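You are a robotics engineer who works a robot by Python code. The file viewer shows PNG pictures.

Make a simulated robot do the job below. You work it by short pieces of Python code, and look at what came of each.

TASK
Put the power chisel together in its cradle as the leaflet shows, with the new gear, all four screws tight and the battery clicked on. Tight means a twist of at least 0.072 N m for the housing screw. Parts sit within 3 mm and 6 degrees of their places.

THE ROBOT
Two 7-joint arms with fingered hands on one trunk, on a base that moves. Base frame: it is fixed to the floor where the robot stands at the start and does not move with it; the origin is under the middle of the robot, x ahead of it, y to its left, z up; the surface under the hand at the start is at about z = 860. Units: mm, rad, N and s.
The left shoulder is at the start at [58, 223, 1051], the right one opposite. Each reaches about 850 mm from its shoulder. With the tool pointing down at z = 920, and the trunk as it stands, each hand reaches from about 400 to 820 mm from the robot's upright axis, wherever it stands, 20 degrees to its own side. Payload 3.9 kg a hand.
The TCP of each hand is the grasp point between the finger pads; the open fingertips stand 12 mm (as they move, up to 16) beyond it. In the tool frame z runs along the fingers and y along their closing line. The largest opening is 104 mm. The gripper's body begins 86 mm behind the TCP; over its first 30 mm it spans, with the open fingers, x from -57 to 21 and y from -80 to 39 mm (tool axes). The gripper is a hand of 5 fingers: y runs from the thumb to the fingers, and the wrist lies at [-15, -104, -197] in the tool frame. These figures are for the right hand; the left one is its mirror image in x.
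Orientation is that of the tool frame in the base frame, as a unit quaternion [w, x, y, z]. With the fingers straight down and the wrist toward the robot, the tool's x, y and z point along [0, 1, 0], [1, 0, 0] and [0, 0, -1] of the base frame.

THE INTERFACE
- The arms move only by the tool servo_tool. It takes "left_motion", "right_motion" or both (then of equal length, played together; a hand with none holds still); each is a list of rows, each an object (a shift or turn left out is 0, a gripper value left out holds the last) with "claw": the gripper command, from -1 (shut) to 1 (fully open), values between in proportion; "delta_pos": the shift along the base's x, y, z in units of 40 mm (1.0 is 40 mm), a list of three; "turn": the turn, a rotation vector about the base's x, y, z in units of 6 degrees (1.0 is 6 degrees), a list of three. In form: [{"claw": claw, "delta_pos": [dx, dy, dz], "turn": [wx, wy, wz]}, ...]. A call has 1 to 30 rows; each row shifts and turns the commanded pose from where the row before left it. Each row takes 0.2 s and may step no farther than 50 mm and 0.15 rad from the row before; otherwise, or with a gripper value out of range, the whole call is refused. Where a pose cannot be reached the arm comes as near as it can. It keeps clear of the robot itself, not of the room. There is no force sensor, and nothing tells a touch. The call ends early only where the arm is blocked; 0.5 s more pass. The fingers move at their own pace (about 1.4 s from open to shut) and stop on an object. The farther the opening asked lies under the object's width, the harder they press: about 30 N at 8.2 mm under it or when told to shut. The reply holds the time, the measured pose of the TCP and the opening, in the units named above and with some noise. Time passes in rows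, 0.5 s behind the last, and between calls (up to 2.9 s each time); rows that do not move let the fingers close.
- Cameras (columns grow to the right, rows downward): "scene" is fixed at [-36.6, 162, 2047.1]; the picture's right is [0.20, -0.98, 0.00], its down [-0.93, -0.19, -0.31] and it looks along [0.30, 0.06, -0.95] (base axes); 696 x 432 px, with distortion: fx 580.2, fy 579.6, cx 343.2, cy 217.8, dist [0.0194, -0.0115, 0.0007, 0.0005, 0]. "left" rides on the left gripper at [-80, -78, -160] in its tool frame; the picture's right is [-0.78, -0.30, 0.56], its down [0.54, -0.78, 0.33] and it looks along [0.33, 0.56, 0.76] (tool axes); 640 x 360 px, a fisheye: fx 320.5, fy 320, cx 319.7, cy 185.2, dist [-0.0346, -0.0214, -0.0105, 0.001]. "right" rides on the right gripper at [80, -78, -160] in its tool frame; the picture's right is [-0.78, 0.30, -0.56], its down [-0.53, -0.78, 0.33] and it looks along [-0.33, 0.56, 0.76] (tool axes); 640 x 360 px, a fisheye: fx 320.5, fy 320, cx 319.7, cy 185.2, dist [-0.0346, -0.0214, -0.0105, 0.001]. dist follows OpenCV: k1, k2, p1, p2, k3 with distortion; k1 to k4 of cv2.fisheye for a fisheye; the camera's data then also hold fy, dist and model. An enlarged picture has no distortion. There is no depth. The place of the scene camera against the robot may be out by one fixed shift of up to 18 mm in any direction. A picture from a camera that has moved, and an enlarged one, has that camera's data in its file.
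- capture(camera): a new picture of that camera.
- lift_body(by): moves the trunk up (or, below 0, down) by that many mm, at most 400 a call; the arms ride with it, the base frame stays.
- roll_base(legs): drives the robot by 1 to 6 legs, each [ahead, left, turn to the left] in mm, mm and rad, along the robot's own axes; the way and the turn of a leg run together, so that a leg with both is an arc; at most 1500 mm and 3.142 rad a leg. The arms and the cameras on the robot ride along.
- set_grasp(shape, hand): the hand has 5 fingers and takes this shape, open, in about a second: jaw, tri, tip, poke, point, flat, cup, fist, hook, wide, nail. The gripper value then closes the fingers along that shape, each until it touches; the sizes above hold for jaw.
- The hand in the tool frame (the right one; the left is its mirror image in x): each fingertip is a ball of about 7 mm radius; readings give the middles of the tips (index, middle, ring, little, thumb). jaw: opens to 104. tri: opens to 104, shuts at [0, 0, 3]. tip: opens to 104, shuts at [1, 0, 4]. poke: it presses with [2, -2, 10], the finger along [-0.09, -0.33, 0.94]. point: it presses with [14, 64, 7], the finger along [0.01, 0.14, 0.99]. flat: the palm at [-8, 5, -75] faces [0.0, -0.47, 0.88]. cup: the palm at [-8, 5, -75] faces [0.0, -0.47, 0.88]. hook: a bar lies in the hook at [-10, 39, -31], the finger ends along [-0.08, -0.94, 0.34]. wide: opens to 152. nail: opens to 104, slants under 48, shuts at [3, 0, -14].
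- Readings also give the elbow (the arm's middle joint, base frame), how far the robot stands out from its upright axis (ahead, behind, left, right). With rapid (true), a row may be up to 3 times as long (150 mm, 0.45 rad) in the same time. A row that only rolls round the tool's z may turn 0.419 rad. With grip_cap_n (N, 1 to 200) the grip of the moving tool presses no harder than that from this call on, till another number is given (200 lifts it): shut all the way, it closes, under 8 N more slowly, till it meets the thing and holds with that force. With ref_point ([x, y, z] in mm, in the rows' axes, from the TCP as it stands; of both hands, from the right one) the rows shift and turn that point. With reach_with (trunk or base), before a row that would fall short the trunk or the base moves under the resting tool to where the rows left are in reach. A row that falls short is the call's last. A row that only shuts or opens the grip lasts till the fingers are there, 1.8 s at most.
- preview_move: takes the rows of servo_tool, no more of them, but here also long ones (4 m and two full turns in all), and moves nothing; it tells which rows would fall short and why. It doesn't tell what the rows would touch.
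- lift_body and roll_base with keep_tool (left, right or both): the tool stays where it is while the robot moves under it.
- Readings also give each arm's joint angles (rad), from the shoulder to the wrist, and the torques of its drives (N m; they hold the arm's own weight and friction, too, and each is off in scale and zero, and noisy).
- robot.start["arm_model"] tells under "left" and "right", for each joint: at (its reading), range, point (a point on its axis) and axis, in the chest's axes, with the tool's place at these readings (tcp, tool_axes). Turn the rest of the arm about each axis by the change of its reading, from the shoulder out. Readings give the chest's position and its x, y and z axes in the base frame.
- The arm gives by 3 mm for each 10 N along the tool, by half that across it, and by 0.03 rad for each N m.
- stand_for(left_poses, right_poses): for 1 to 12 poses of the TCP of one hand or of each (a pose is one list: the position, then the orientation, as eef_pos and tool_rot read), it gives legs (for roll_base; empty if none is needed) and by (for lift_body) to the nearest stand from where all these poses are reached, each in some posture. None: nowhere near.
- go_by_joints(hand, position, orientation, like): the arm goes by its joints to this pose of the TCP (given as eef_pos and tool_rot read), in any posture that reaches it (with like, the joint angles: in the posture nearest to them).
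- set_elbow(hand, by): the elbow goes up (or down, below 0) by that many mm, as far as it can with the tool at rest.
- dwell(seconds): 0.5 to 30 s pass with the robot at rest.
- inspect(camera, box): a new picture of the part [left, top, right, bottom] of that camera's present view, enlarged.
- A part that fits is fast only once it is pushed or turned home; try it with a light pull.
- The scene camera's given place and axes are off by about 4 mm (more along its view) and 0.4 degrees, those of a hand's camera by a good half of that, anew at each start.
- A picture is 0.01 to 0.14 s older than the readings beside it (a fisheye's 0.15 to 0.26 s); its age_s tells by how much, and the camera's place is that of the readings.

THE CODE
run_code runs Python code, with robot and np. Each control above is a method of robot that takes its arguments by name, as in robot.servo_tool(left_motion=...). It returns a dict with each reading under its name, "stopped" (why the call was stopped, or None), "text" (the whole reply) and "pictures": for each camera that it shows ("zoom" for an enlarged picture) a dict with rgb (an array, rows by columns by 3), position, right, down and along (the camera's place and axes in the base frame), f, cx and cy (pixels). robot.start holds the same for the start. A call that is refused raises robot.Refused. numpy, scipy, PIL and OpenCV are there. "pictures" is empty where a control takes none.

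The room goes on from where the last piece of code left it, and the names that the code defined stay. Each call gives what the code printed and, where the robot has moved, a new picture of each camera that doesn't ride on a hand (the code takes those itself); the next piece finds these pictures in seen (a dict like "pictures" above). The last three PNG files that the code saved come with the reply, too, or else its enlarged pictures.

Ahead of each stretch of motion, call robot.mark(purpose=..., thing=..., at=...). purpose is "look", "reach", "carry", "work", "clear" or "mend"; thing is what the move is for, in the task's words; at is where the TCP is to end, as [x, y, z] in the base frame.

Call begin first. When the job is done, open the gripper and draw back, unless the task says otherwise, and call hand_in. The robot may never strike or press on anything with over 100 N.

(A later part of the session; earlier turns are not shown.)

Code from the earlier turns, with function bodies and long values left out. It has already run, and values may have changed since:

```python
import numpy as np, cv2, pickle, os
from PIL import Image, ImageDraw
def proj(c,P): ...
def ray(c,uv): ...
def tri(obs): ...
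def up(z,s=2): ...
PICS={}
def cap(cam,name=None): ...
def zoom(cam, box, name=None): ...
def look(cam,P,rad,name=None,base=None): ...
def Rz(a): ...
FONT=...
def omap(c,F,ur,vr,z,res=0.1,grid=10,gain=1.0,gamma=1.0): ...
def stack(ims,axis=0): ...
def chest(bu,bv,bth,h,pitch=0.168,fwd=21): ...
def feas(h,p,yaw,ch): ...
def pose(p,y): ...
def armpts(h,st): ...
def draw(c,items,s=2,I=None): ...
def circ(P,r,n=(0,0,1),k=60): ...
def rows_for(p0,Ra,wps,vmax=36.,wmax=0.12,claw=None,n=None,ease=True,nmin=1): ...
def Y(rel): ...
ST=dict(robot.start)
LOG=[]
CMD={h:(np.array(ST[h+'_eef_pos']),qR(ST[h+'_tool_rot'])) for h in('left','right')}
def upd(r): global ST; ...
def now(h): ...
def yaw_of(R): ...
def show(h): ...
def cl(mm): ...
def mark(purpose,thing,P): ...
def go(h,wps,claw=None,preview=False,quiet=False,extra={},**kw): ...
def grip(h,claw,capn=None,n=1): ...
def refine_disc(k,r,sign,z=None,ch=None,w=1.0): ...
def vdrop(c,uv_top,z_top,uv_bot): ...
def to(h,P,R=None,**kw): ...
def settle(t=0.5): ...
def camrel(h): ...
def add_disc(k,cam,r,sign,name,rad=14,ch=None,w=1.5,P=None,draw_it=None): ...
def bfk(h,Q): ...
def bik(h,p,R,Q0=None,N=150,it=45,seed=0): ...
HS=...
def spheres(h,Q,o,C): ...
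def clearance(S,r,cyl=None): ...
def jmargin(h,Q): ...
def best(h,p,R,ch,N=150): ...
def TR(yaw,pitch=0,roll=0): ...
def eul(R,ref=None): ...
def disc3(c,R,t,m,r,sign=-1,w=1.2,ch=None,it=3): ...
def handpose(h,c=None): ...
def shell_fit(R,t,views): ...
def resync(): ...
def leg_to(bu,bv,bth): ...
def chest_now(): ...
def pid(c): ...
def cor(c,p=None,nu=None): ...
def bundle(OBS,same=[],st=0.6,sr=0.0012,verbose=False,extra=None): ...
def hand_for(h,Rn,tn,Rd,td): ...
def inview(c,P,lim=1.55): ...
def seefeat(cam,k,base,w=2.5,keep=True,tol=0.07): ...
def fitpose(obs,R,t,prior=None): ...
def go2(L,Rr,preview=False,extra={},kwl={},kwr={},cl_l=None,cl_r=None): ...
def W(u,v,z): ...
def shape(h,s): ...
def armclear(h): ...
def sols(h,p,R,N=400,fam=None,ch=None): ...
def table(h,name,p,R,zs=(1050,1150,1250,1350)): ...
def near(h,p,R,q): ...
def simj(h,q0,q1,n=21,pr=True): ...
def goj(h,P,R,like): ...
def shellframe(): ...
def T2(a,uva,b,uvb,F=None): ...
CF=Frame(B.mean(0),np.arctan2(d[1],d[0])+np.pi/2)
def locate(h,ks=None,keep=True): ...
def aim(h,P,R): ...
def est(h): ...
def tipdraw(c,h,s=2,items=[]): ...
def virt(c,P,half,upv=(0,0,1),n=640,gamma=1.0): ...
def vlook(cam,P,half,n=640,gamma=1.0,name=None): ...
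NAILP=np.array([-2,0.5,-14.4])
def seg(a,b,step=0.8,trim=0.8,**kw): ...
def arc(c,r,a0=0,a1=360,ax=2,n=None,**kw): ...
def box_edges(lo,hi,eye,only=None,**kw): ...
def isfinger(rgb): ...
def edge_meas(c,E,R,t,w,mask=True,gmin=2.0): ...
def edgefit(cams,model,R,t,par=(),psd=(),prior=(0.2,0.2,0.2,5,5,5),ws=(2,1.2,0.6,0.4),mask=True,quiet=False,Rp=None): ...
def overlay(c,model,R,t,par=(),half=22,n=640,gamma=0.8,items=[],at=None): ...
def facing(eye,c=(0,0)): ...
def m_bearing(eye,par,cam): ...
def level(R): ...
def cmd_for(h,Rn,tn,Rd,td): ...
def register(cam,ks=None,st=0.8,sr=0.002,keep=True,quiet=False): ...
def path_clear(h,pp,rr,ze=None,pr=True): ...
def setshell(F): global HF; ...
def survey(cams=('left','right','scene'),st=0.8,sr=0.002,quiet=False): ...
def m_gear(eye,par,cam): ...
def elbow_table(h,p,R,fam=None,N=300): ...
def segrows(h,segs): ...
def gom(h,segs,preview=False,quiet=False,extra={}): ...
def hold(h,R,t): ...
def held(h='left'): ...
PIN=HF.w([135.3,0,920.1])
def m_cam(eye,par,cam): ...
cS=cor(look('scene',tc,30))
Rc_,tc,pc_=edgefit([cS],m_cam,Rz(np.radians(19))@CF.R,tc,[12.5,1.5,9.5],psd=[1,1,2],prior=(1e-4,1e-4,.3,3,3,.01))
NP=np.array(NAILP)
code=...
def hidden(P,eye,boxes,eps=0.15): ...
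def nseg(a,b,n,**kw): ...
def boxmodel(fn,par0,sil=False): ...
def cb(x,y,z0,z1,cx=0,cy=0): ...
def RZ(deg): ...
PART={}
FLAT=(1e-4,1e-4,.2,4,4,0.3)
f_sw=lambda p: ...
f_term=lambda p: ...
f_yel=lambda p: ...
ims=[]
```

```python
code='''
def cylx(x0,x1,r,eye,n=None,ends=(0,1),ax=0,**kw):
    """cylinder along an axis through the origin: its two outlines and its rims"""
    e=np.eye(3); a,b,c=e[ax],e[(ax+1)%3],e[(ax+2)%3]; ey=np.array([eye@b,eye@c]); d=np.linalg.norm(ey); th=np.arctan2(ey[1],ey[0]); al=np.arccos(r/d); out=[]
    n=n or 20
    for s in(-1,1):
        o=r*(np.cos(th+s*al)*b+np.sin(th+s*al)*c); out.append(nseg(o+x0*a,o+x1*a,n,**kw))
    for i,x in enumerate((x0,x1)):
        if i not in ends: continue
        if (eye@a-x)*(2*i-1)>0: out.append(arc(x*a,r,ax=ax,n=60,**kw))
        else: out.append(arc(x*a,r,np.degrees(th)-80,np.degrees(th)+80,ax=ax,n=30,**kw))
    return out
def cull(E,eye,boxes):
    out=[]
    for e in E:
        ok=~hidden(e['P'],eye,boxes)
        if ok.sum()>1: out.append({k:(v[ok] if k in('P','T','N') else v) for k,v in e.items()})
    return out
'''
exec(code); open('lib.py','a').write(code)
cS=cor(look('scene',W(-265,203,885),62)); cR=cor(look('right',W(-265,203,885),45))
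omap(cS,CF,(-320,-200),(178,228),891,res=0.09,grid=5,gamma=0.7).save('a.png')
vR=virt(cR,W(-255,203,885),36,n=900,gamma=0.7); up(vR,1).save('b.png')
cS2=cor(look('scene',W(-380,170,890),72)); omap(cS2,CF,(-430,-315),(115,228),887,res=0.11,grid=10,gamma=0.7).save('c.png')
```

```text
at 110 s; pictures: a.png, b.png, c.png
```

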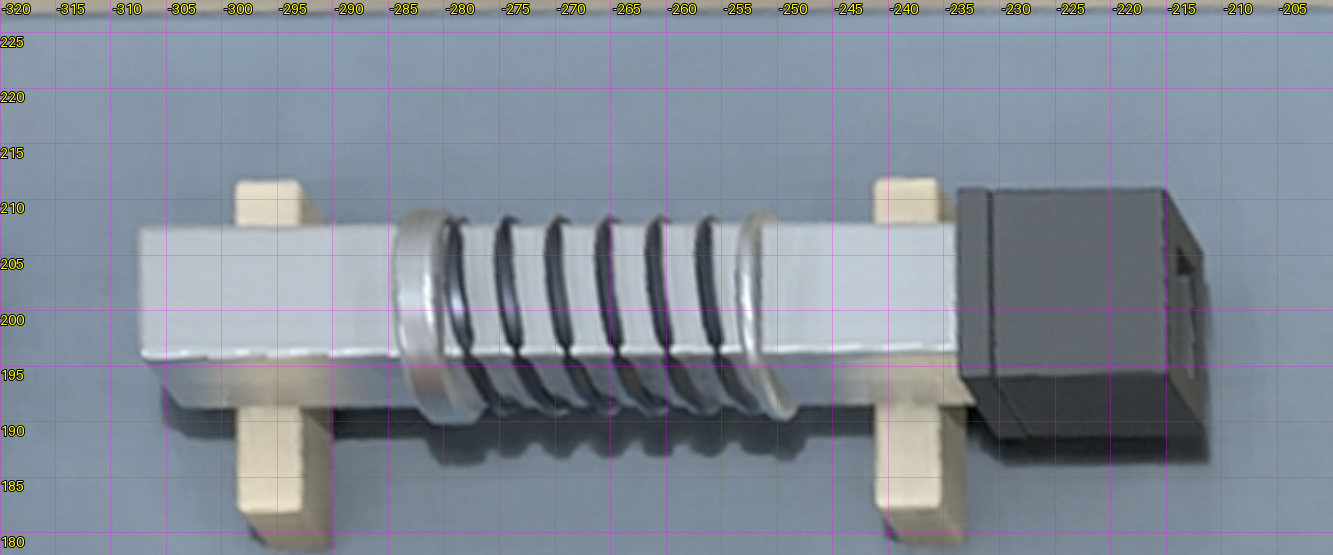

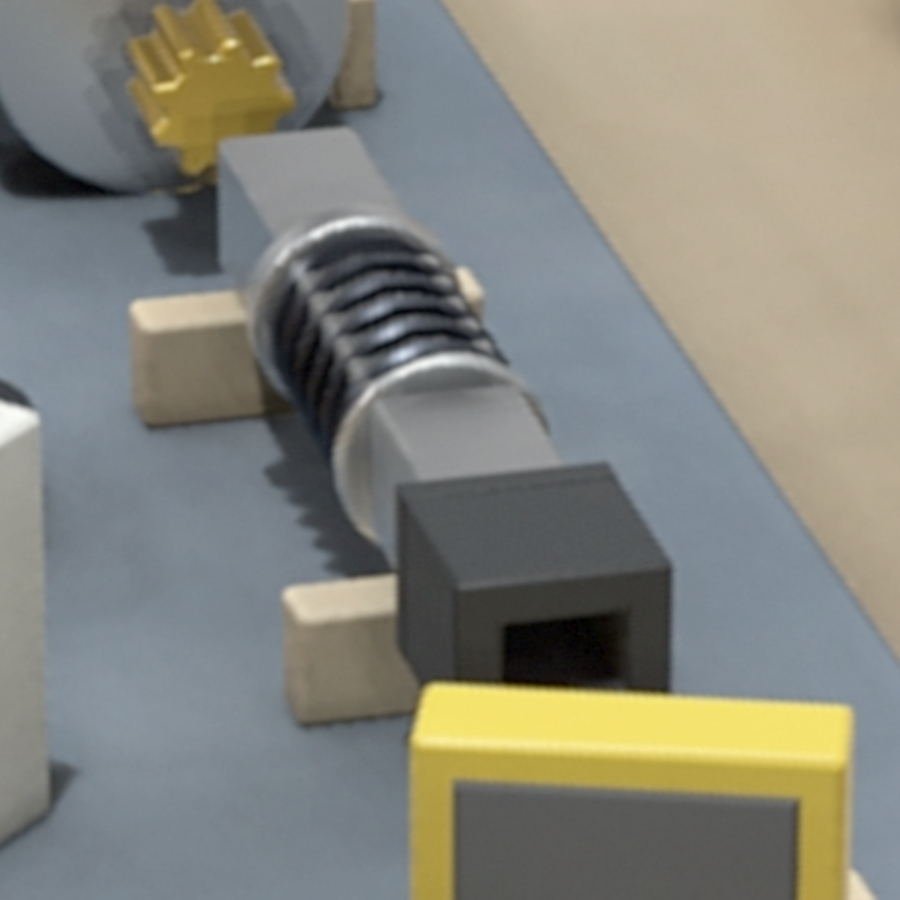

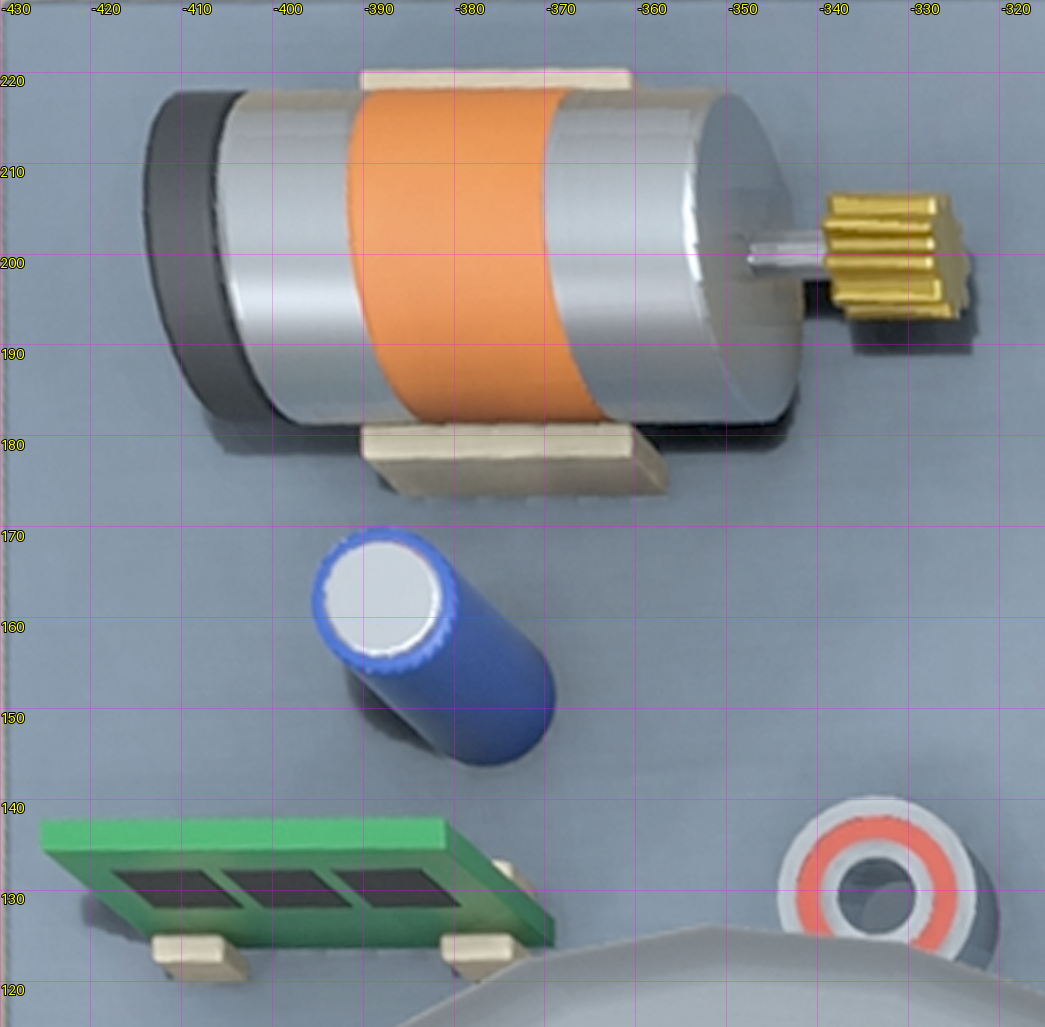

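```python
code='''
f_pl=lambda p:[([0,-p[0]/2,-p[1]/2],[p[2],p[0]/2,p[1]/2]),([p[2],-p[3]/2,-p[4]/2],[p[5],p[3]/2,p[4]/2])]
def mk_pl(p0):
    bm=boxmodel(f_pl,p0)
    def m(eye,par,cam):
        out=[]
        for e in bm(eye,par,cam):
            x=e['P'][:,0]; ok=np.ones(len(x),bool) if abs(e['T'][0,0])<0.5 or len(x)<40 else (np.abs(np.linspace(0,74,len(x))-42)>22)
            out.append({k:(v[ok] if k in('P','T') else v) for k,v in e.items()})
        return out
    return m
def m_motor(eye,par,cam):
    r,L,b0,b1=par; th=np.degrees(np.arctan2(eye[2],eye[1]))
    return cylx(-L,0,r,eye,n=50)+[arc((-b0,0,0),r,th-70,th+70,ax=0,n=40),arc((-b1,0,0),r,th-70,th+70,ax=0,n=40)]
def m_cap(eye,par,cam):
    r,h,rt=par; return cylx(0,h-1,r,eye,n=24,ends=(0,),ax=2)+[arc((0,0,h),rt,n=50)]
f_pcb=lambda p:[cb(p[0],p[1],0,p[2])]
'''
exec(code); open('lib.py','a').write(code)
ims=[]
t=W(-308,202.5,885.5); R=RZ(0.3); p0=[12,12,74,17,17,93]; cs=[cS,cR]
for it in range(2): m=mk_pl(p0); R,t,p0=edgefit(cs,m,R,t,p0,psd=[1]*6,prior=(1e-4,1e-4,.1,3,3,3),mask=False,quiet=it==0)
PART['plunger']=(R,t,p0); ims.append(stack([overlay(c,m,R,t,p0,half=hh,n=460,at=t+R@[47,0,0]) for c,hh in zip(cs,(55,35))],0))
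t=W(-348,200,887); cs=[cor(look(c,W(-378,200,887),50)) for c in('scene','right')]
R,t,p0=edgefit(cs,m_motor,CF.R,t,[17,60,16.5,38],psd=[.5,2,2,2],prior=(1e-4,1e-4,.1,3,3,1),mask=False)
PART['motor']=(R,t,p0); ims.append(stack([overlay(c,m_motor,R,t,p0,half=hh,n=460,at=t+R@[-25,0,0]) for c,hh in zip(cs,(50,35))],0))
t=W(-383.3,157.8,869.8); cs=[cor(look(c,W(-390,145,885),48)) for c in('scene','right')]
R,t,p0=edgefit(cs,m_cap,CF.R,t,[7.9,30,6.3],psd=[.5,2,1],prior=(1e-4,1e-4,1e-4,3,3,.3),mask=False); PART['cap']=(R,t,p0)
R2,t2,p2=CF.R,W(-397.9,131.5,869.8),[44,3.2,31]
for it in range(2): m=boxmodel(f_pcb,p2); R2,t2,p2=edgefit(cs,m,R2,t2,p2,psd=[1,.5,2],prior=(.05,1e-4,.1,3,3,.3),mask=False,quiet=it==0)
PART['pcb']=(R2,t2,p2)
ims.append(stack([overlay(c,m,R2,t2,p2,half=38,n=460,at=W(-390,145,885),items=[(e['P']@R.T+t,'cyan') for e in m_cap(R.T@(c['position']-t),p0,'')]) for c in cs],0))
stack(ims,1).save('a.png')
stack([up(PICS[k],1) for k in('R15','R16','L16','L15')][:2],1).save('b.png'); stack([up(PICS[k],1) for k in('L16','L15')],1).save('c.png')
```

```text
fit [-307.04  201.25  885.9 ] ypr [0.4 0.  0. ] par [11.65 11.92 73.6  16.64 13.83 92.54] sd [0.01 0.01 0.04] [0.08 0.05 0.07 0.08 0.16 0.1  0.06 0.12 0.09] inliers ['199/294', '165/273']
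fit [-347.74  199.86  886.78] ypr [ 0.38 -0.   -0.  ] par [17.08 59.39 16.08 37.39] sd [0.01 0.01 0.08] [0.08 0.05 0.05 0.03 0.11 0.09 0.09] inliers ['186/266', '158/266']
fit [-382.87  157.24  870.18] ypr [-0. -0.  0.] par [ 7.84 29.74  6.17] sd [0.01 0.01 0.01] [0.05 0.03 0.06 0.03 0.09 0.04] inliers ['108/128', '87/128']
fit [-397.09  130.89  869.98] ypr [ 0.26 -0.    0.22] par [43.78  3.22 32.05] sd [0.17 0.01 0.09] [0.07 0.08 0.21 0.12 0.05 0.27] inliers ['234/274', '138/175']
at 110 s; pictures: a.png, b.png, c.png
```

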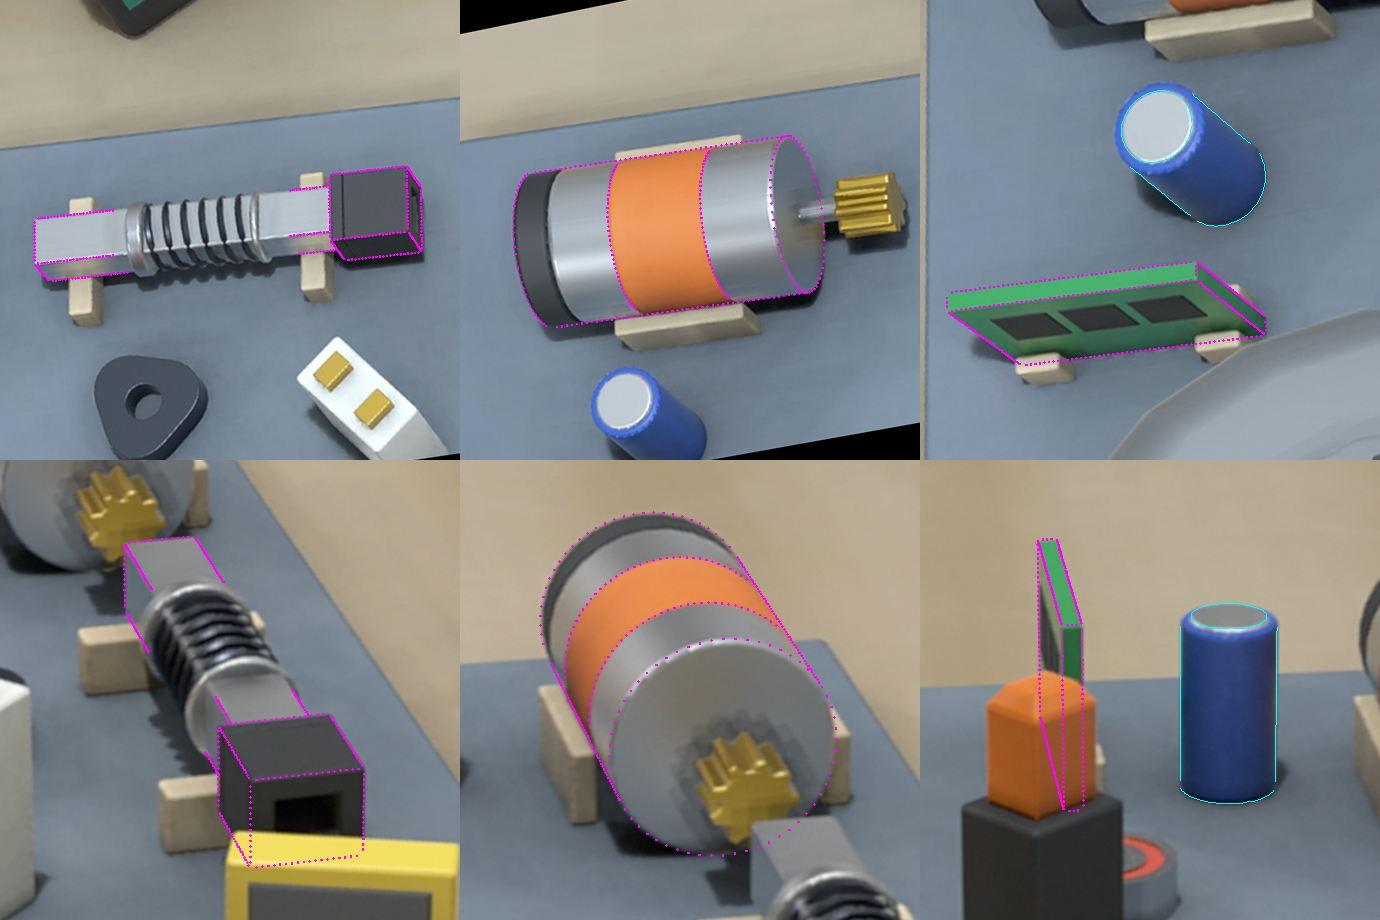

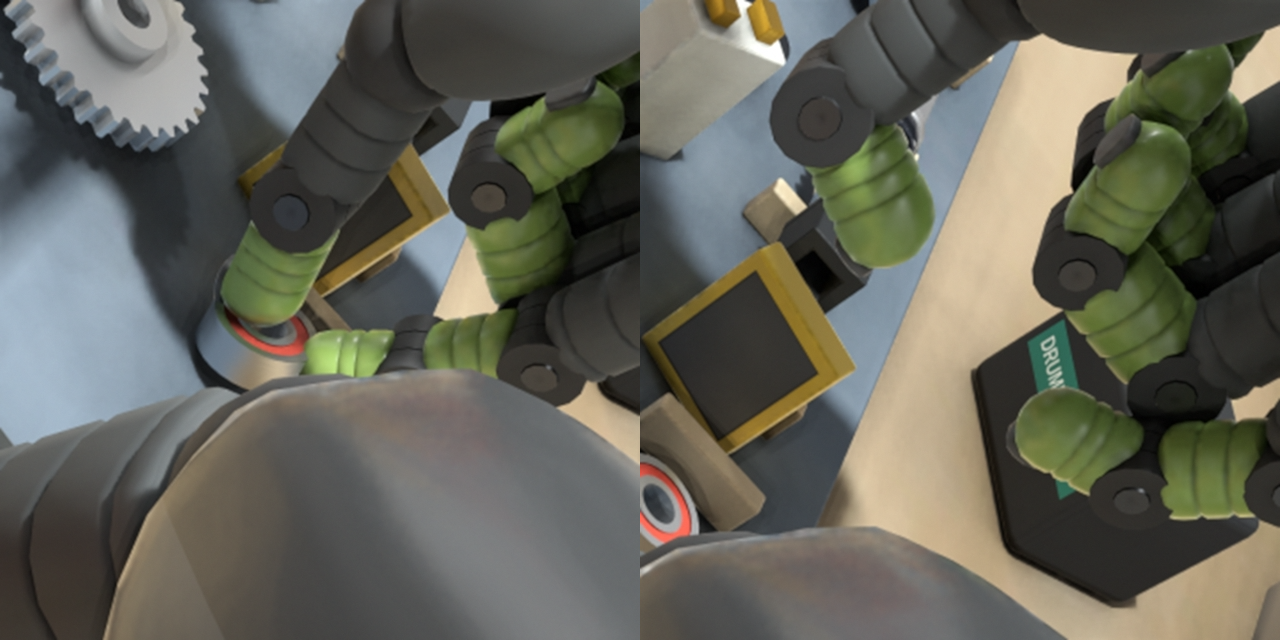

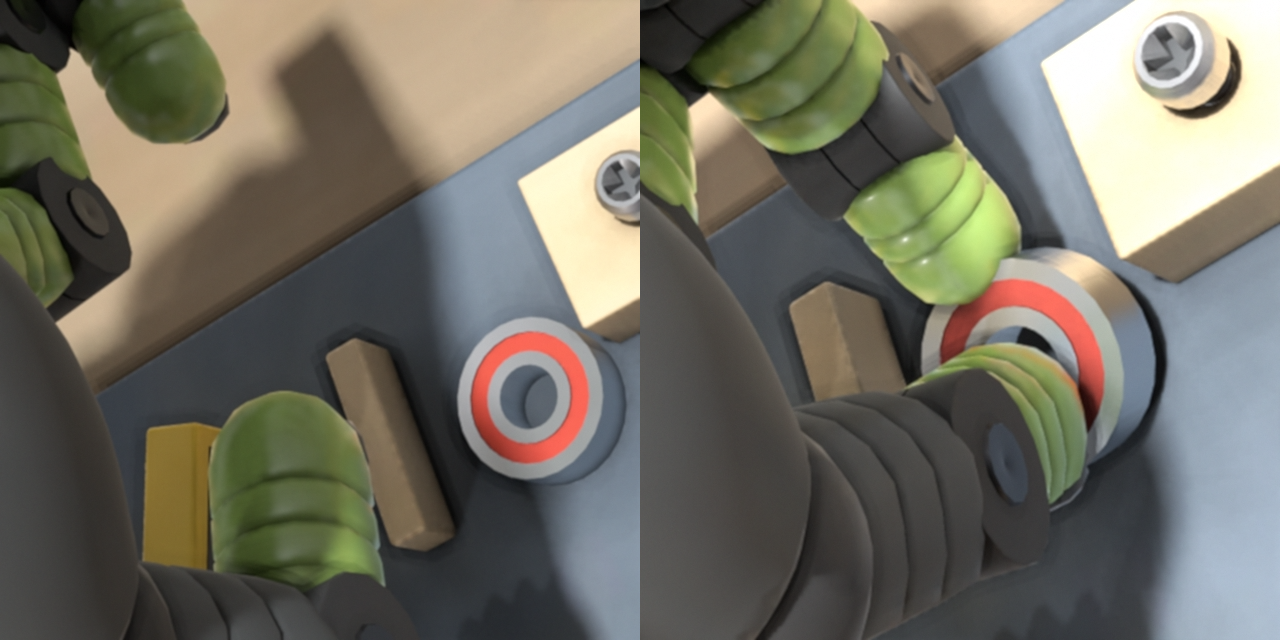

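```python
for nm,pt,yaws in(('cam',(-282.9,162.2,876.5),((57,28),)),('brg',(-336.67,132.66,876.5),((115,25),(130,25),(130,35)))):
    for yaw,roll in yaws:
        R=TR(yaw,0,roll); print(nm,'yaw',yaw,roll); elbow_table('left',CF.l(W(*pt)-R@NP),R,N=200)
for yaw,roll in((40,28),(0,28),(0,10),(20,25),(-80,28)):
    R=TR(yaw,0,roll); print('pin yaw',yaw,roll); elbow_table('left',CF.l(PIN+[0,0,-10]-R@NP),R,N=200)
R=TR(57,0,28); P=W(-282.9,162.2,958)-R@NP
pc,Rc=CMD['left']; P1,R1=aim('left',P,R)
wps=[(pc+[0,0,30],Rc),(pc+CF.R@[-50,25,62],Rc),(P1+CF.R@[60,-25,20],TR(45,0,22)),(P1,R1)]
pp,rr=go('left',wps,preview=True); path_clear('left',pp,rr); print(CF.l(pp).round(0))
```

```text
cam yaw 57 28
  elbow [-317.  -74. 1143.] clr 15 margin 0.25 [ 1.21  0.29 -1.59  0.92  0.75 -1.76  1.53]
  elbow [-314.  -65. 1167.] clr 33 margin 0.32 [ 1.3   0.28 -1.81  0.92  0.95 -1.69  1.6 ]
  elbow [-303.  -55. 1194.] clr 54 margin 0.42 [ 1.41  0.24 -2.07  0.92  1.18 -1.58  1.65]
  elbow [-261.  -44. 1239.] clr 81 margin 0.00 [ 1.57  0.09 -2.57  0.92  1.63 -1.35  1.69]
brg yaw 115 25
none
brg yaw 130 25
none
brg yaw 130 35
none
pin yaw 40 28
none
pin yaw 0 28
  elbow [-155.  -76. 1143.] clr 100 margin 0.10 [ 1.22 -0.21 -1.81  1.46  0.64 -1.9   1.52]
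  elbow [-149.  -70. 1165.] clr 116 margin 0.16 [ 1.3  -0.23 -1.88  1.46  0.75 -1.85  1.59]
  elbow [-139.  -66. 1191.] clr 138 margin 0.14 [ 1.39 -0.26 -1.97  1.46  0.87 -1.78  1.66]
  elbow [-130.  -66. 1212.] clr 159 margin 0.11 [ 1.46 -0.29 -2.04  1.46  0.97 -1.71  1.71]
  elbow [ -99.  -75. 1264.] clr 218 margin 0.00 [ 1.64 -0.4  -2.22  1.46  1.2  -1.52  1.81]
pin yaw 0 10
  elbow [-211.  -64. 1146.] clr 60 margin 0.30 [ 1.24 -0.03 -1.78  1.68  0.61 -1.71  1.72]
  elbow [-204.  -56. 1173.] clr 82 margin 0.34 [ 1.33 -0.06 -1.87  1.68  0.7  -1.64  1.8 ]
  elbow [-194.  -51. 1202.] clr 110 margin 0.31 [ 1.43 -0.09 -1.96  1.68  0.8  -1.57  1.88]
  elbow [-181.  -50. 1229.] clr 140 margin 0.27 [ 1.52 -0.13 -2.04  1.68  0.88 -1.49  1.95]
  elbow [-166.  -52. 1256.] clr 171 margin 0.22 [ 1.61 -0.18 -2.13  1.68  0.96 -1.4   2.02]
pin yaw 20 25
  elbow [-134.  -83. 1141.] clr 118 margin 0.01 [ 1.2  -0.27 -1.75  1.29  0.76 -2.    1.75]
  elbow [-129.  -77. 1164.] clr 132 margin 0.08 [ 1.29 -0.29 -1.85  1.29  0.9  -1.93  1.82]
  elbow [-121.  -73. 1187.] clr 150 margin 0.08 [ 1.37 -0.32 -1.94  1.29  1.03 -1.86  1.87]
  elbow [-105.  -74. 1225.] clr 186 margin 0.02 [ 1.5  -0.38 -2.09  1.29  1.23 -1.72  1.94]
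pin yaw -80 28
  elbow [-317.  -73. 1145.] clr 35 margin 0.61 [ 1.23  0.29 -1.8   1.9   0.42 -0.93  0.43]
  elbow [-311.  -64. 1166.] clr 46 margin 0.61 [ 1.3   0.27 -1.88  1.9   0.42 -0.9   0.52]
  elbow [-296.  -53. 1203.] clr 76 margin 0.55 [ 1.43  0.22 -2.02  1.9   0.4  -0.84  0.7 ]
  elbow [-276.  -46. 1239.] clr 113 margin 0.42 [ 1.55  0.15 -2.15  1.9   0.36 -0.79  0.88]
  elbow [-255.  -44. 1268.] clr 142 margin 0.32 [ 1.65  0.09 -2.25  1.9   0.32 -0.75  1.05]
  elbow [-238.  -45. 1288.] clr 159 margin 0.24 [ 1.71  0.03 -2.32  1.9   0.28 -0.72  1.18]
  elbow [-217.  -48. 1308.] clr 176 margin 0.17 [ 1.78 -0.03 -2.4   1.9   0.23 -0.69  1.33]
  elbow [-177.  -60. 1339.] clr 200 margin 0.05 [ 1.88 -0.16 -2.52  1.9   0.13 -0.66  1.61]
14 rows: every row is in reach
left fingertips at the last pose, as now bent (base frame): [[357.0, 615.0, 939.0], [344.0, 621.0, 947.0], [337.0, 576.0, 1008.0], [331.0, 578.0, 1019.0], [319.0, 550.0, 944.0]]
clr [100. 109. 123. 120. 120. 121. 122. 123. 124. 116. 107. 106. 107.  97.  92.] 
margin [0.42 0.43 0.48 0.54 0.52 0.48 0.44 0.41 0.38 0.35 0.32 0.29 0.28 0.27 0.27] 
elbow z [1207. 1217. 1237. 1249. 1254. 1258. 1261. 1263. 1265. 1265. 1265. 1262. 1255. 1245. 1240.] 
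q end [ 1.55  0.33 -1.98  1.1   1.18 -1.73  1.63]
[[  66.   -1.  906.]
 [  66.   -1.  924.]
 [  54.    5.  953.]
 [  26.   19.  967.]
 [  -5.   34.  968.]
 [ -36.   48.  968.]
 [ -68.   62.  968.]
 [-100.   76.  968.]
 [-132.   90.  968.]
 [-164.  103.  968.]
 [-196.  117.  968.]
 [-227.  130.  968.]
 [-257.  143.  961.]
 [-279.  152.  952.]
 [-289.  156.  948.]]
at 110 s; pictures: scene
```

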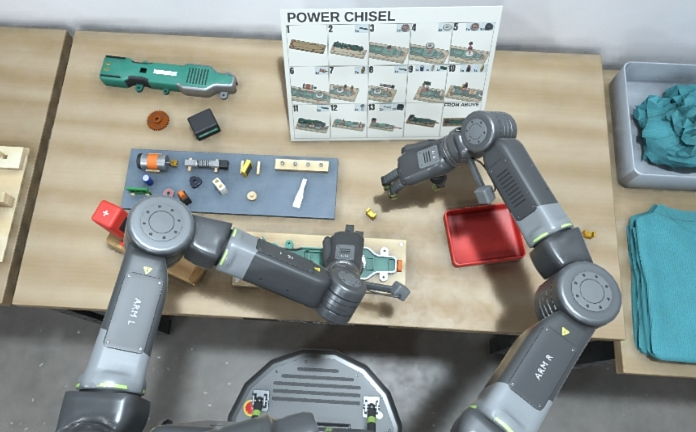

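```python
pe,Re=est('left')
def toolmap(c,pe,Re,x0,yr=(-85,85),zr=(-120,20),res=0.15,grid=10,gamma=0.7):
    ys=np.arange(yr[0],yr[1],res); zs=np.arange(zr[0],zr[1],res); Yy,Zz=np.meshgrid(ys,zs)
    P=pe+np.stack([0*Yy+x0,Yy,Zz],-1)@Re.T; uv=proj(c,P).astype(np.float32)
    im=cv2.remap(c['rgb'],uv[...,0],uv[...,1],cv2.INTER_CUBIC); I=Image.fromarray(((im/255.)**gamma*255).astype(np.uint8)); d=ImageDraw.Draw(I,'RGBA')
    for y in np.arange(np.ceil(yr[0]/grid)*grid,yr[1],grid): x=(y-yr[0])/res; d.line([x,0,x,I.height],fill=(255,0,255,60)); d.text((x+2,0),'%g'%y,fill=(255,255,0,255),font=FONT,stroke_width=1,stroke_fill=(0,0,0,255))
    for z in np.arange(np.ceil(zr[0]/grid)*grid,zr[1],grid): x=(z-zr[0])/res; d.line([0,x,I.width,x],fill=(255,0,255,60)); d.text((0,x),'%g'%z,fill=(255,255,0,255),font=FONT,stroke_width=1,stroke_fill=(0,0,0,255))
    return I
cR=cor(look('right',pe+[0,0,45],85)); cL=cor(look('left',pe+[0,0,35],70))
vR=virt(cR,pe+[0,0,45],75,n=900,gamma=0.7); vL=virt(cL,pe+[0,0,35],65,n=900,gamma=0.7)
up(vR,1).save('a.png'); up(vL,1).save('b.png')
c16=cor(PICS['R16']); p16,R16=handpose('left',cor(PICS['L16'],p=np.zeros(6))); print(CF.l(p16),yaw_of(R16), R16.T@(c16['position']-p16), Re.T@(cR['position']-pe))
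toolmap(c16,p16,R16,-6).save('c.png')
```

```text
[-127.37  200.92  931.91] 0.3019714701172879 [-396.46 -130.35 -202.63] [-204.74   78.94 -226.11]
at 110 s; pictures: a.png, b.png, c.png
```

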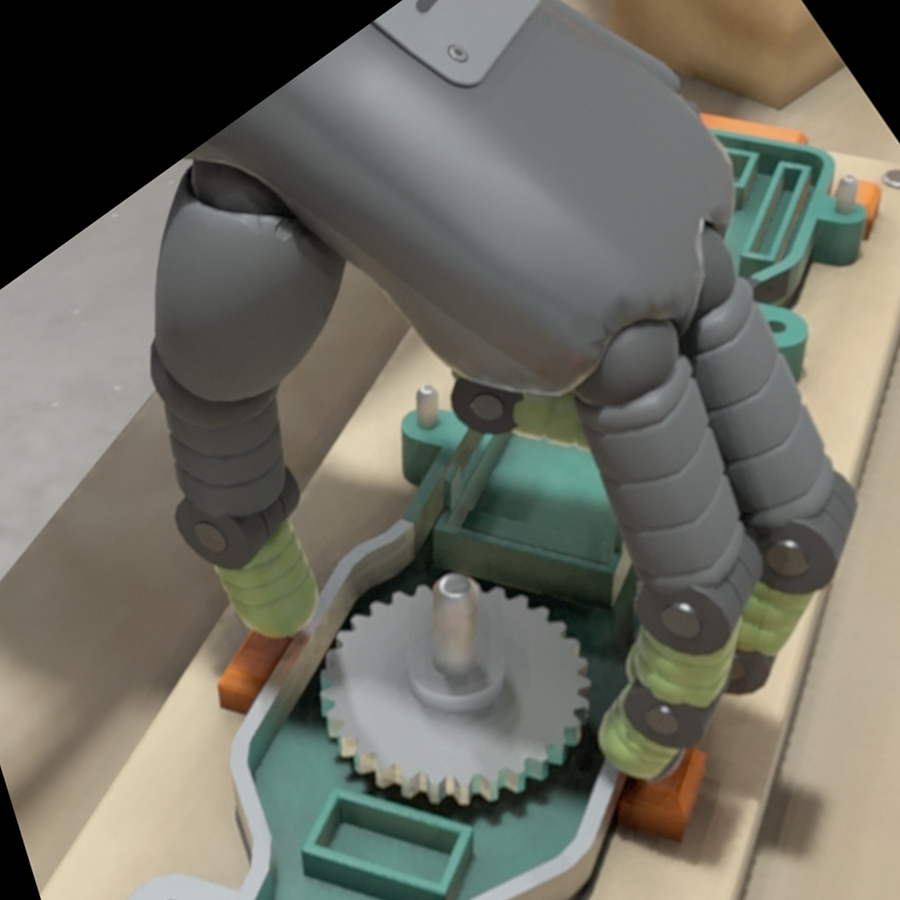

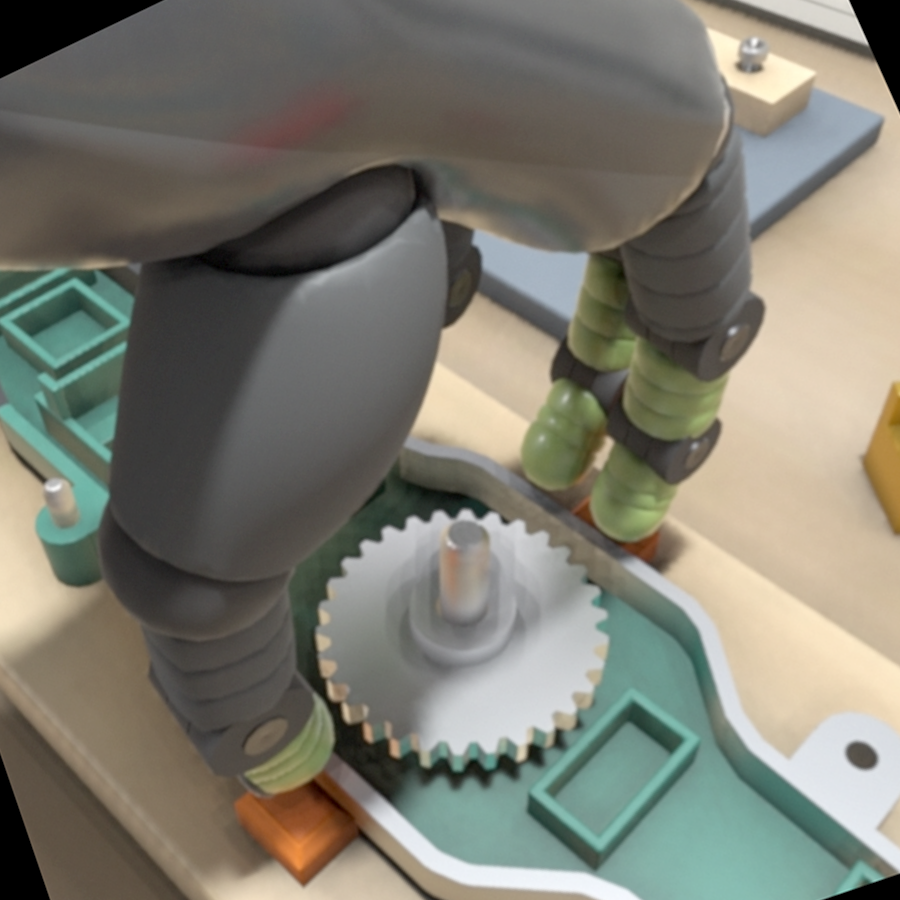

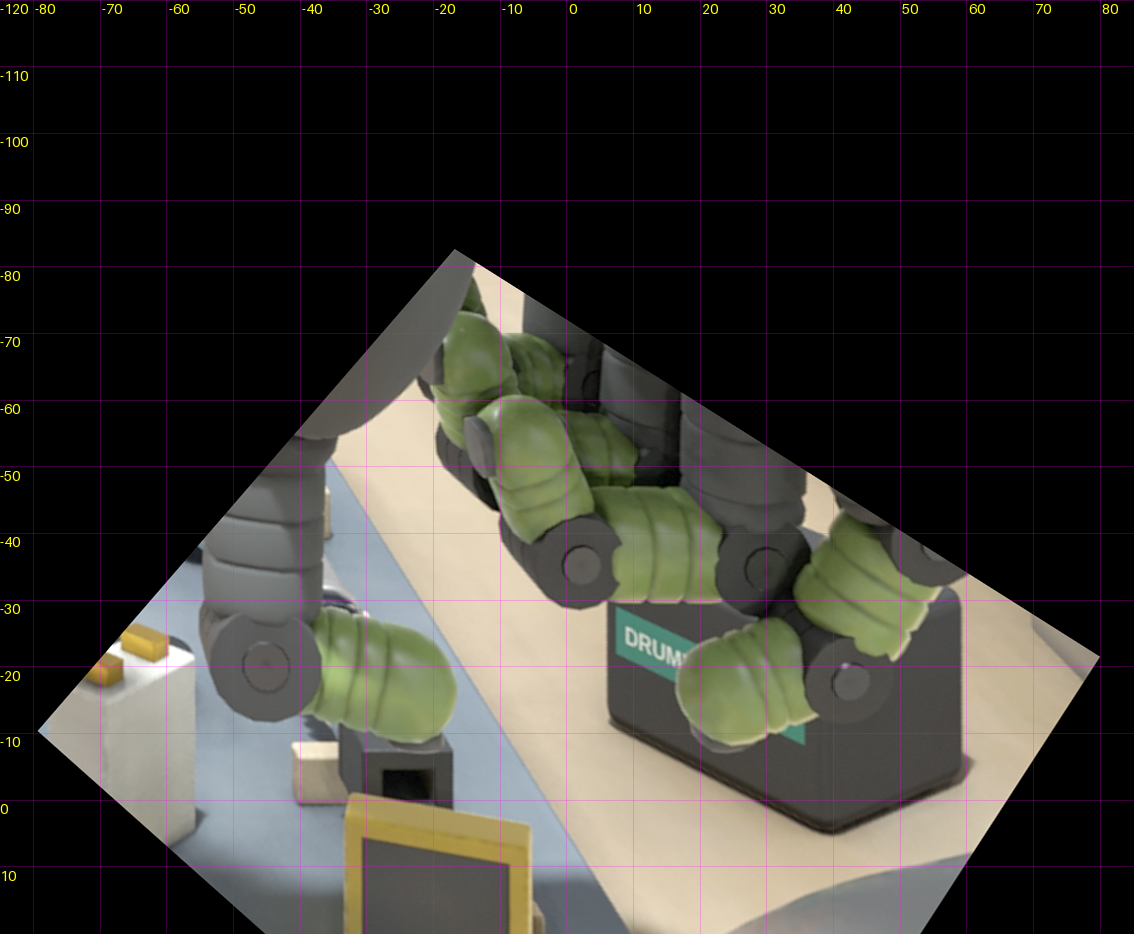

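```python
for nm,a,b in(('iPIP',(683,620),(733,343)),('iDIP',(665,717),(697,453)),('tIP',(208,537),(265,737)),('rDIP',(486,406),(461,283)),('tMCP',(222,375),(195,560)),('tCMC',(262,235),(300,300))):
    P,e=tri([(vR,a),(vL,b)]); print(nm,Re.T@(P-pe),e)
def onx(c,uv,x0):
    o=Re.T@(c['position']-pe); d=Re.T@ray(c,np.array(uv,float)); return o+d*(x0-o[0])/d[0]
print('iMCP',onx(vR,(635,365),-9),'mPIP',onx(vR,(788,556),0),'mMCP',onx(vR,(700,275),9))
print(ST['left_fingertips'])
for s in('tip','tri','jaw'):
    seen_=set()
    for l in LOG:
        for h in('left','right'):
            if l.get(h+'_shape')==s and (h,round(l[h+'_opening']/6)) not in seen_:
                seen_.add((h,round(l[h+'_opening']/6))); print(s,h,l[h+'_opening'],l[h+'_fingertips'])
```

```text
iPIP [-17.78  45.66 -36.52] [0.14 0.14]
iDIP [-16.29  44.04 -11.63] [0.33 0.33]
tIP [ -7.76 -43.3  -18.23] [0.21 0.21]
rDIP [  2.23   7.33 -57.13] [2.66 2.66]
tMCP [  0.9  -41.73 -48.73] [0.17 0.17]
tCMC [ -7.24 -27.08 -84.87] [0.4 0.4]
iMCP [ -9.    33.18 -76.74] mPIP [  0.    58.24 -38.55] mMCP [  9.    37.96 -82.16]
[[-9.3, 36.8, 4.2], [8.4, 37.2, 3.7], [25.7, -6.6, -56.4], [35.9, -7.3, -61.6], [-0.1, -38.4, 2.5]]
tip left 103.2 [[-1.4, 58.3, 3.4], [9.3, -3.2, -43.1], [24.9, -6.5, -50.1], [37.5, -8.4, -54.6], [0.0, -59.1, 1.3]]
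tip left 34.2 [[-1.4, 22.0, 3.7], [9.3, -3.9, -48.5], [24.5, -6.9, -56.7], [35.6, -9.0, -62.3], [0.1, -22.4, 2.2]]
tip left 30.9 [[-1.0, 24.4, 3.8], [9.5, -4.2, -47.1], [24.7, -6.9, -54.9], [35.8, -8.2, -61.6], [0.4, -24.7, 3.6]]
tip left 14.1 [[-0.6, 17.1, 4.7], [9.5, -4.2, -47.1], [24.7, -6.9, -54.9], [35.8, -8.2, -61.6], [0.3, -17.0, 3.3]]
tri right 97.8 [[7.9, 55.3, 3.6], [-9.4, 57.7, 5.1], [-25.0, -8.2, -51.4], [-36.0, -9.5, -56.1], [-0.6, -58.5, 2.2]]
tri right 51.1 [[8.8, 29.0, 3.8], [-8.5, 31.1, 4.4], [-25.2, -7.2, -55.4], [-35.7, -7.9, -61.5], [-0.4, -37.4, 3.4]]
tri right 43.6 [[8.3, 29.0, 4.1], [-8.7, 28.6, 2.9], [-24.3, -7.0, -64.3], [-35.5, -5.4, -70.0], [-0.4, -35.1, 3.2]]
tri right 72.7 [[8.9, 42.6, 3.4], [-9.0, 43.1, 3.2], [-24.9, -7.2, -56.4], [-35.7, -7.9, -62.3], [-0.1, -43.6, 3.7]]
tri left 95.4 [[-8.7, 56.0, 3.1], [9.3, 55.0, 5.5], [24.8, -7.2, -55.1], [36.6, -9.2, -61.4], [-1.7, -57.9, 1.7]]
tri left 60.7 [[-9.9, 38.3, 4.2], [9.3, 38.8, 4.1], [24.8, -7.2, -55.1], [36.4, -7.5, -61.3], [0.0, -39.3, 3.2]]
tri left 42.7 [[-7.9, 29.2, 3.7], [9.0, 27.0, 4.4], [24.7, -6.8, -59.9], [35.3, -6.7, -66.0], [-0.2, -29.7, 3.0]]
jaw left 103.4 [[-5.9, 58.0, 2.8], [10.5, 59.7, 3.7], [27.8, 60.3, -0.1], [42.7, 56.8, -18.5], [0.0, -59.1, 1.3]]
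jaw right 73.2 [[5.3, 44.2, 3.6], [-10.6, 43.9, 4.5], [-26.7, 45.1, 0.2], [-43.0, 46.0, -13.3], [0.8, -45.3, 2.9]]
jaw right 58.2 [[5.8, 36.3, 3.6], [-10.6, 37.1, 3.7], [-27.0, 39.0, 0.7], [-42.9, 41.1, -12.0], [-0.1, -34.5, 2.9]]
jaw right 47.1 [[6.5, 30.7, 3.9], [-10.7, 31.3, 4.2], [-27.3, 31.1, -0.8], [-43.9, 27.8, -12.2], [0.7, -33.1, 3.4]]
jaw right 44.7 [[6.2, 31.4, 4.7], [-10.7, 31.3, 4.2], [-26.3, 29.2, -1.3], [-42.9, 27.1, -11.9], [0.2, -31.8, 2.9]]
at 110 s; pictures: none, as the robot has not moved
```

```python
code='''
def _chain(pts,rs,step=3.):
    out=[]
    for a,b,ra,rb in zip(pts[:-1],pts[1:],rs[:-1],rs[1:]):
        a=np.array(a,float); b=np.array(b,float); n=max(2,int(np.linalg.norm(b-a)/step)+1)
        for s in np.linspace(0,1,n): out.append(np.r_[a+s*(b-a),ra+s*(rb-ra)])
    return out
def _knee(m,d,l1,l2,sg):
    m=np.array(m,float); d=np.array(d,float); v=(d-m)[1:]; L=min(np.linalg.norm(v),l1+l2-1e-3); e=v/np.linalg.norm(v); a=(l1*l1-l2*l2+L*L)/(2*L); hh=np.sqrt(max(l1*l1-a*a,0))
    n=np.array([e[1],-e[0]])*sg; p=m[1:]+a*e+hh*n; return np.r_[m[0]+(d[0]-m[0])*0.6,p]
def handmodel(h,shape,op):
    """spheres (x,y,z,r) in the tool frame, and their finger numbers (0 index .. 4 thumb, 5 palm)"""
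    y=op/2+7.5; F=[]
    MCP=[(-8,29,-78),(9,33,-81),(26,29,-80),(42,20,-82)]; LEN=[(45,25),(49,28),(46,26),(37,21)]
    CURL={1:[(9,32,-31.5),(9,4,-32),(8.4,-3,-47)],2:[(26,26,-36),(26,-1,-39),(25,-7,-55)],3:[(40,19,-46),(38,-2,-47),(36,-8,-62)]}
    if shape=='nail': tips={0:(-2,y-1,-14.1)}; a=73; tt=(-1.7,-y-.5,-14.7); at=71
    elif shape=='tip': tips={0:(-1,y,3.7)}; a=24; tt=(0,-y,3); at=13
    elif shape=='tri': tips={0:(-9,y,4),1:(9,y,4)}; a=24; tt=(0,-y,3); at=13
    else: tips={0:(-6,y,3.7),1:(10.7,y,4),2:(27.3,y,0),3:(43,y+1,-12.5)}; a=24; tt=(0,-y,3); at=13
    for i in range(4):
        if i in tips:
            t=np.array(tips[i],float); d=t+18*np.array([0,np.sin(np.radians(a)),-np.cos(np.radians(a))]); pts=[MCP[i],_knee(MCP[i],d,*LEN[i],1),d,t]
        else: pts=[MCP[i]]+CURL[i]
        F.append(_chain(pts,[10,9,8.2,7.6]))
    t=np.array(tt,float); ip=t+21.5*np.array([0,-np.sin(np.radians(at)),-np.cos(np.radians(at))]); cm=np.array([0,-32,-85.])
    mc=ip+[0,1,-31]; F.append(_chain([cm,(cm+mc)/2,mc,ip,t],[16,17,12,9.5,8]))
    F.append([np.r_[x,p,15] for x in(-8,8,24,42) for p in((22,-82),(5,-88),(8,-100),(-12,-100),(-10,-120),(-30,-115),(-32,-140),(-52,-130))]+[np.array(s,float) for s in HS[[0,1,2,6,7,8]]])
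    S=np.concatenate([np.array(f) for f in F]); idx=np.concatenate([[i]*len(f) for i,f in enumerate(F)])
    if h=='right': S[:,0]*=-1
    return S,idx
OB={}
def obox(name,R,t,lo,hi): OB[name]=('b',R,np.array(t,float),np.array(lo,float),np.array(hi,float))
def ocyl(name,R,t,r,a,b,ax=2): OB[name]=('c',R,np.array(t,float),(r,ax),(a,b))
def sdf(o,P):
    q=(P-o[2])@o[1]
    if o[0]=='b': d=np.maximum(o[3]-q,q-o[4])
    else:
        r,ax=o[3]; a=q[...,ax]; d=np.stack([np.sqrt(np.maximum((q*q).sum(-1)-a*a,0))-r,np.maximum(o[4][0]-a,a-o[4][1])],-1)
    return np.linalg.norm(np.maximum(d,0),axis=-1)+np.minimum(d.max(-1),0)
FN=['index','middle','ring','little','thumb','palm']
def handclear(h,shape,op,P,R,skip=(),up=0,k=3):
    S,idx=handmodel(h,shape,op); C=np.asarray(P)+S[:,:3]@R.T; out=[]
    C=C[None]+np.arange(0,up+1,4)[:,None,None]*np.array([0,0,1.])
    for n,o in OB.items():
        if n.split('.')[0] in skip or n in skip: continue
        d=(sdf(o,C)-S[:,3]).min(0); j=d.argmin(); out.append((round(float(d[j]),1),n,FN[idx[j]]))
    return sorted(out)[:k]
def drop(name):
    for n in [n for n in OB if n.split('.')[0]==name]: OB.pop(n)
def handdraw(c,h,shape,op,P,R,n=12):
    S,idx=handmodel(h,shape,op); C=np.asarray(P)+S[:,:3]@R.T
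    return [(circ(q,r,q-c['position']),'red') for q,r,i in list(zip(C,S[:,3],idx))[::2] if i<5]
'''
exec(code); open('lib.py','a').write(code)
R,t,p=PART['switch']; obox('switch.b',R,t,*cb(18,16,0,34)); obox('switch.k',R,t,*cb(12,10,34,52))
R,t,p=PART['term']; obox('term.b',R,t,*cb(14,28,0,34)); obox('term.c',R,t,*cb(8,19,34,38.3))
R,t,p=PART['yellow']; obox('yellow',R,t,*cb(9,30,0,32))
R,t,p=PART['plunger']; obox('plunger.b',R,t,[0,-6,-6],[74,6,6]); obox('plunger.c',R,t,[73.6,-8.5,-7],[92.6,8.5,7]); ocyl('plunger.s',R,t,9,24,58,0)
R,t,p=PART['motor']; ocyl('motor.b',R,t,17.1,-60,0,0); ocyl('motor.p',R,t,7,8,22,0)
R,t,p=PART['cap']; ocyl('cap',R,t,8,0,30)
R,t,p=PART['pcb']; obox('pcb',R,t,*cb(44,4.4,0,32))
ocyl('brgA',CF.R,W(-336.67,132.66,869.6),11,0,8); ocyl('cam',CF.R,W(-282.9,162.2,869.6),14,0,8)
Z=W(0,0,0)
obox('blk1',CF.R,Z,[-301.3,186,869.6],[-295.3,216.3,880]); obox('blk2',CF.R,Z,[-243.5,186,869.6],[-237.5,216.3,880])
obox('chock1',CF.R,Z,[-391.5,178.5,869.6],[-361.5,182.5,884]); obox('chock2',CF.R,Z,[-391.5,217.5,869.6],[-361.5,221.7,884])
obox('strip1',CF.R,Z,[-151.3,186,869.6],[-145.5,216,880]); obox('strip2',CF.R,Z,[-188,184,869.6],[-182,214,880]); ocyl('peg',CF.R,W(-157.5,136.6,869.6),10,0,14)
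obox('slot1',CF.R,Z,[-416,124.5,869.6],[-408,137.5,878]); obox('slot2',CF.R,Z,[-385,124.5,869.6],[-376.5,137.5,878])
obox('screwblk',CF.R,Z,[-112,200,869.6],[1,225,890])
it=handdraw(vR,'left','tri',59.4,pe,Re); draw(vR,it,s=1).save('a.png')
v16=virt(c16,p16+[0,0,30],60,n=800); draw(v16,handdraw(v16,'left','nail',34,p16,R16),s=1).save('b.png')
def posture(h,P,R,ch=None,N=80,ez=(1150,1290)):
    o,C=ch or chest_now(); q0=np.array(ST[h+'_joint angles']); Q=bik(h,C.T@(P-o),C.T@R,N=N,it=30)
    if not len(Q): return None
    S,r=spheres(h,Q,o,C); c=clearance(S,r); m=jmargin(h,Q); e=S[:,5,2]
    ok=(np.sign(Q[:,5])==np.sign(q0[5]))&(np.abs(Q[:,0]-q0[0])<1.6)&(np.abs(Q[:,2]-q0[2])<1.8)&(e>ez[0])&(e<ez[1])
    if not ok.any(): return None
    sc=np.where(ok,np.minimum(c/100,m),-9); i=sc.argmax(); return 'clr %.0f mrg %.2f ez %.0f j4 %.2f'%(c[i],m[i],e[i],Q[i,3])
for nm,pt,op,skip in(('cam',(-282.9,162.2,876.5),35,('cam',)),('brgA',(-336.67,132.66,876.5),32,('cam','brgA'))):
    for yaw in range(-180,180,10):
        for roll in(0,10,20,30):
            R=TR(yaw,0,roll); P=W(*pt)-R@NP; hc=handclear('left','nail',op,P,R,skip,up=40,k=2)
            if hc[0][0]>1.5: print(nm,yaw,roll,hc,posture('left',P,R))
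```

```text
cam -110 20 [(2.4, 'term.b', 'index'), (5.6, 'term.c', 'index')] clr 7 mrg 0.00 ez 1216 j4 0.90
cam 100 30 [(2.5, 'blk2', 'thumb'), (2.5, 'term.b', 'thumb')] None
brgA -60 0 [(4.0, 'slot2', 'thumb'), (5.5, 'motor.b', 'little')] clr -42 mrg 0.89 ez 1158 j4 1.20
brgA -60 10 [(3.1, 'switch.k', 'index'), (4.9, 'slot2', 'thumb')] clr -33 mrg 1.01 ez 1173 j4 1.37
brgA -50 0 [(5.4, 'motor.b', 'little'), (6.0, 'cap', 'little')] clr -27 mrg 0.36 ez 1238 j4 1.30
brgA -50 10 [(8.7, 'switch.k', 'palm'), (11.1, 'slot2', 'thumb')] clr -21 mrg 0.59 ez 1219 j4 1.45
brgA -40 0 [(2.5, 'cap', 'little'), (6.8, 'motor.b', 'ring')] clr -11 mrg 0.51 ez 1225 j4 1.39
brgA -40 10 [(10.9, 'cap', 'little'), (11.1, 'switch.k', 'palm')] clr -39 mrg 0.99 ez 1162 j4 1.53
brgA -40 20 [(2.0, 'switch.k', 'palm'), (14.3, 'switch.b', 'index')] clr -69 mrg 0.21 ez 1257 j4 1.63
brgA -30 10 [(10.2, 'cap', 'little'), (10.9, 'motor.b', 'ring')] clr -55 mrg 0.51 ez 1227 j4 1.58
brgA -30 20 [(4.4, 'switch.k', 'palm'), (12.2, 'blk1', 'index')] clr -54 mrg 0.31 ez 1245 j4 1.67
brgA -20 10 [(8.8, 'cap', 'little'), (9.0, 'pcb', 'little')] clr -59 mrg 0.16 ez 1267 j4 1.63
brgA -20 20 [(7.4, 'switch.k', 'palm'), (9.5, 'plunger.b', 'index')] clr -37 mrg 0.82 ez 1152 j4 1.69
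brgA -10 10 [(6.3, 'motor.p', 'index'), (6.5, 'pcb', 'little')] clr -48 mrg 0.00 ez 1288 j4 1.66
brgA -10 20 [(7.3, 'motor.p', 'index'), (8.6, 'plunger.b', 'index')] clr -27 mrg 0.00 ez 1287 j4 1.70
brgA 0 10 [(4.3, 'motor.p', 'index'), (5.6, 'cap', 'ring')] clr -33 mrg 0.00 ez 1290 j4 1.67
brgA 0 20 [(3.5, 'motor.p', 'index'), (8.3, 'motor.b', 'index')] clr -26 mrg 0.00 ez 1289 j4 1.68
brgA 0 30 [(2.7, 'motor.p', 'index'), (3.3, 'switch.k', 'palm')] clr -21 mrg 0.01 ez 1282 j4 1.67
brgA 120 0 [(5.1, 'slot2', 'index'), (7.4, 'switch.k', 'ring')] clr 25 mrg 0.30 ez 1216 j4 0.97
brgA 120 10 [(4.3, 'slot2', 'index'), (4.9, 'pcb', 'index')] clr 30 mrg 0.31 ez 1208 j4 0.73
brgA 130 0 [(1.6, 'switch.k', 'little'), (3.3, 'switch.b', 'ring')] clr 23 mrg 0.25 ez 1207 j4 0.83
brgA 130 10 [(3.8, 'switch.k', 'little'), (5.5, 'switch.b', 'ring')] clr 27 mrg 0.31 ez 1194 j4 0.57
brgA 130 20 [(6.0, 'pcb', 'index'), (6.8, 'switch.k', 'little')] None
brgA 140 20 [(3.3, 'switch.k', 'little'), (6.7, 'switch.b', 'ring')] None
brgA 140 30 [(5.8, 'pcb', 'index'), (9.3, 'switch.k', 'little')] None
brgA 150 30 [(7.6, 'motor.p', 'thumb'), (8.2, 'motor.b', 'thumb')] None
brgA 160 30 [(3.3, 'motor.b', 'thumb'), (5.8, 'motor.p', 'thumb')] None
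at 110 s; pictures: a.png, b.png
```

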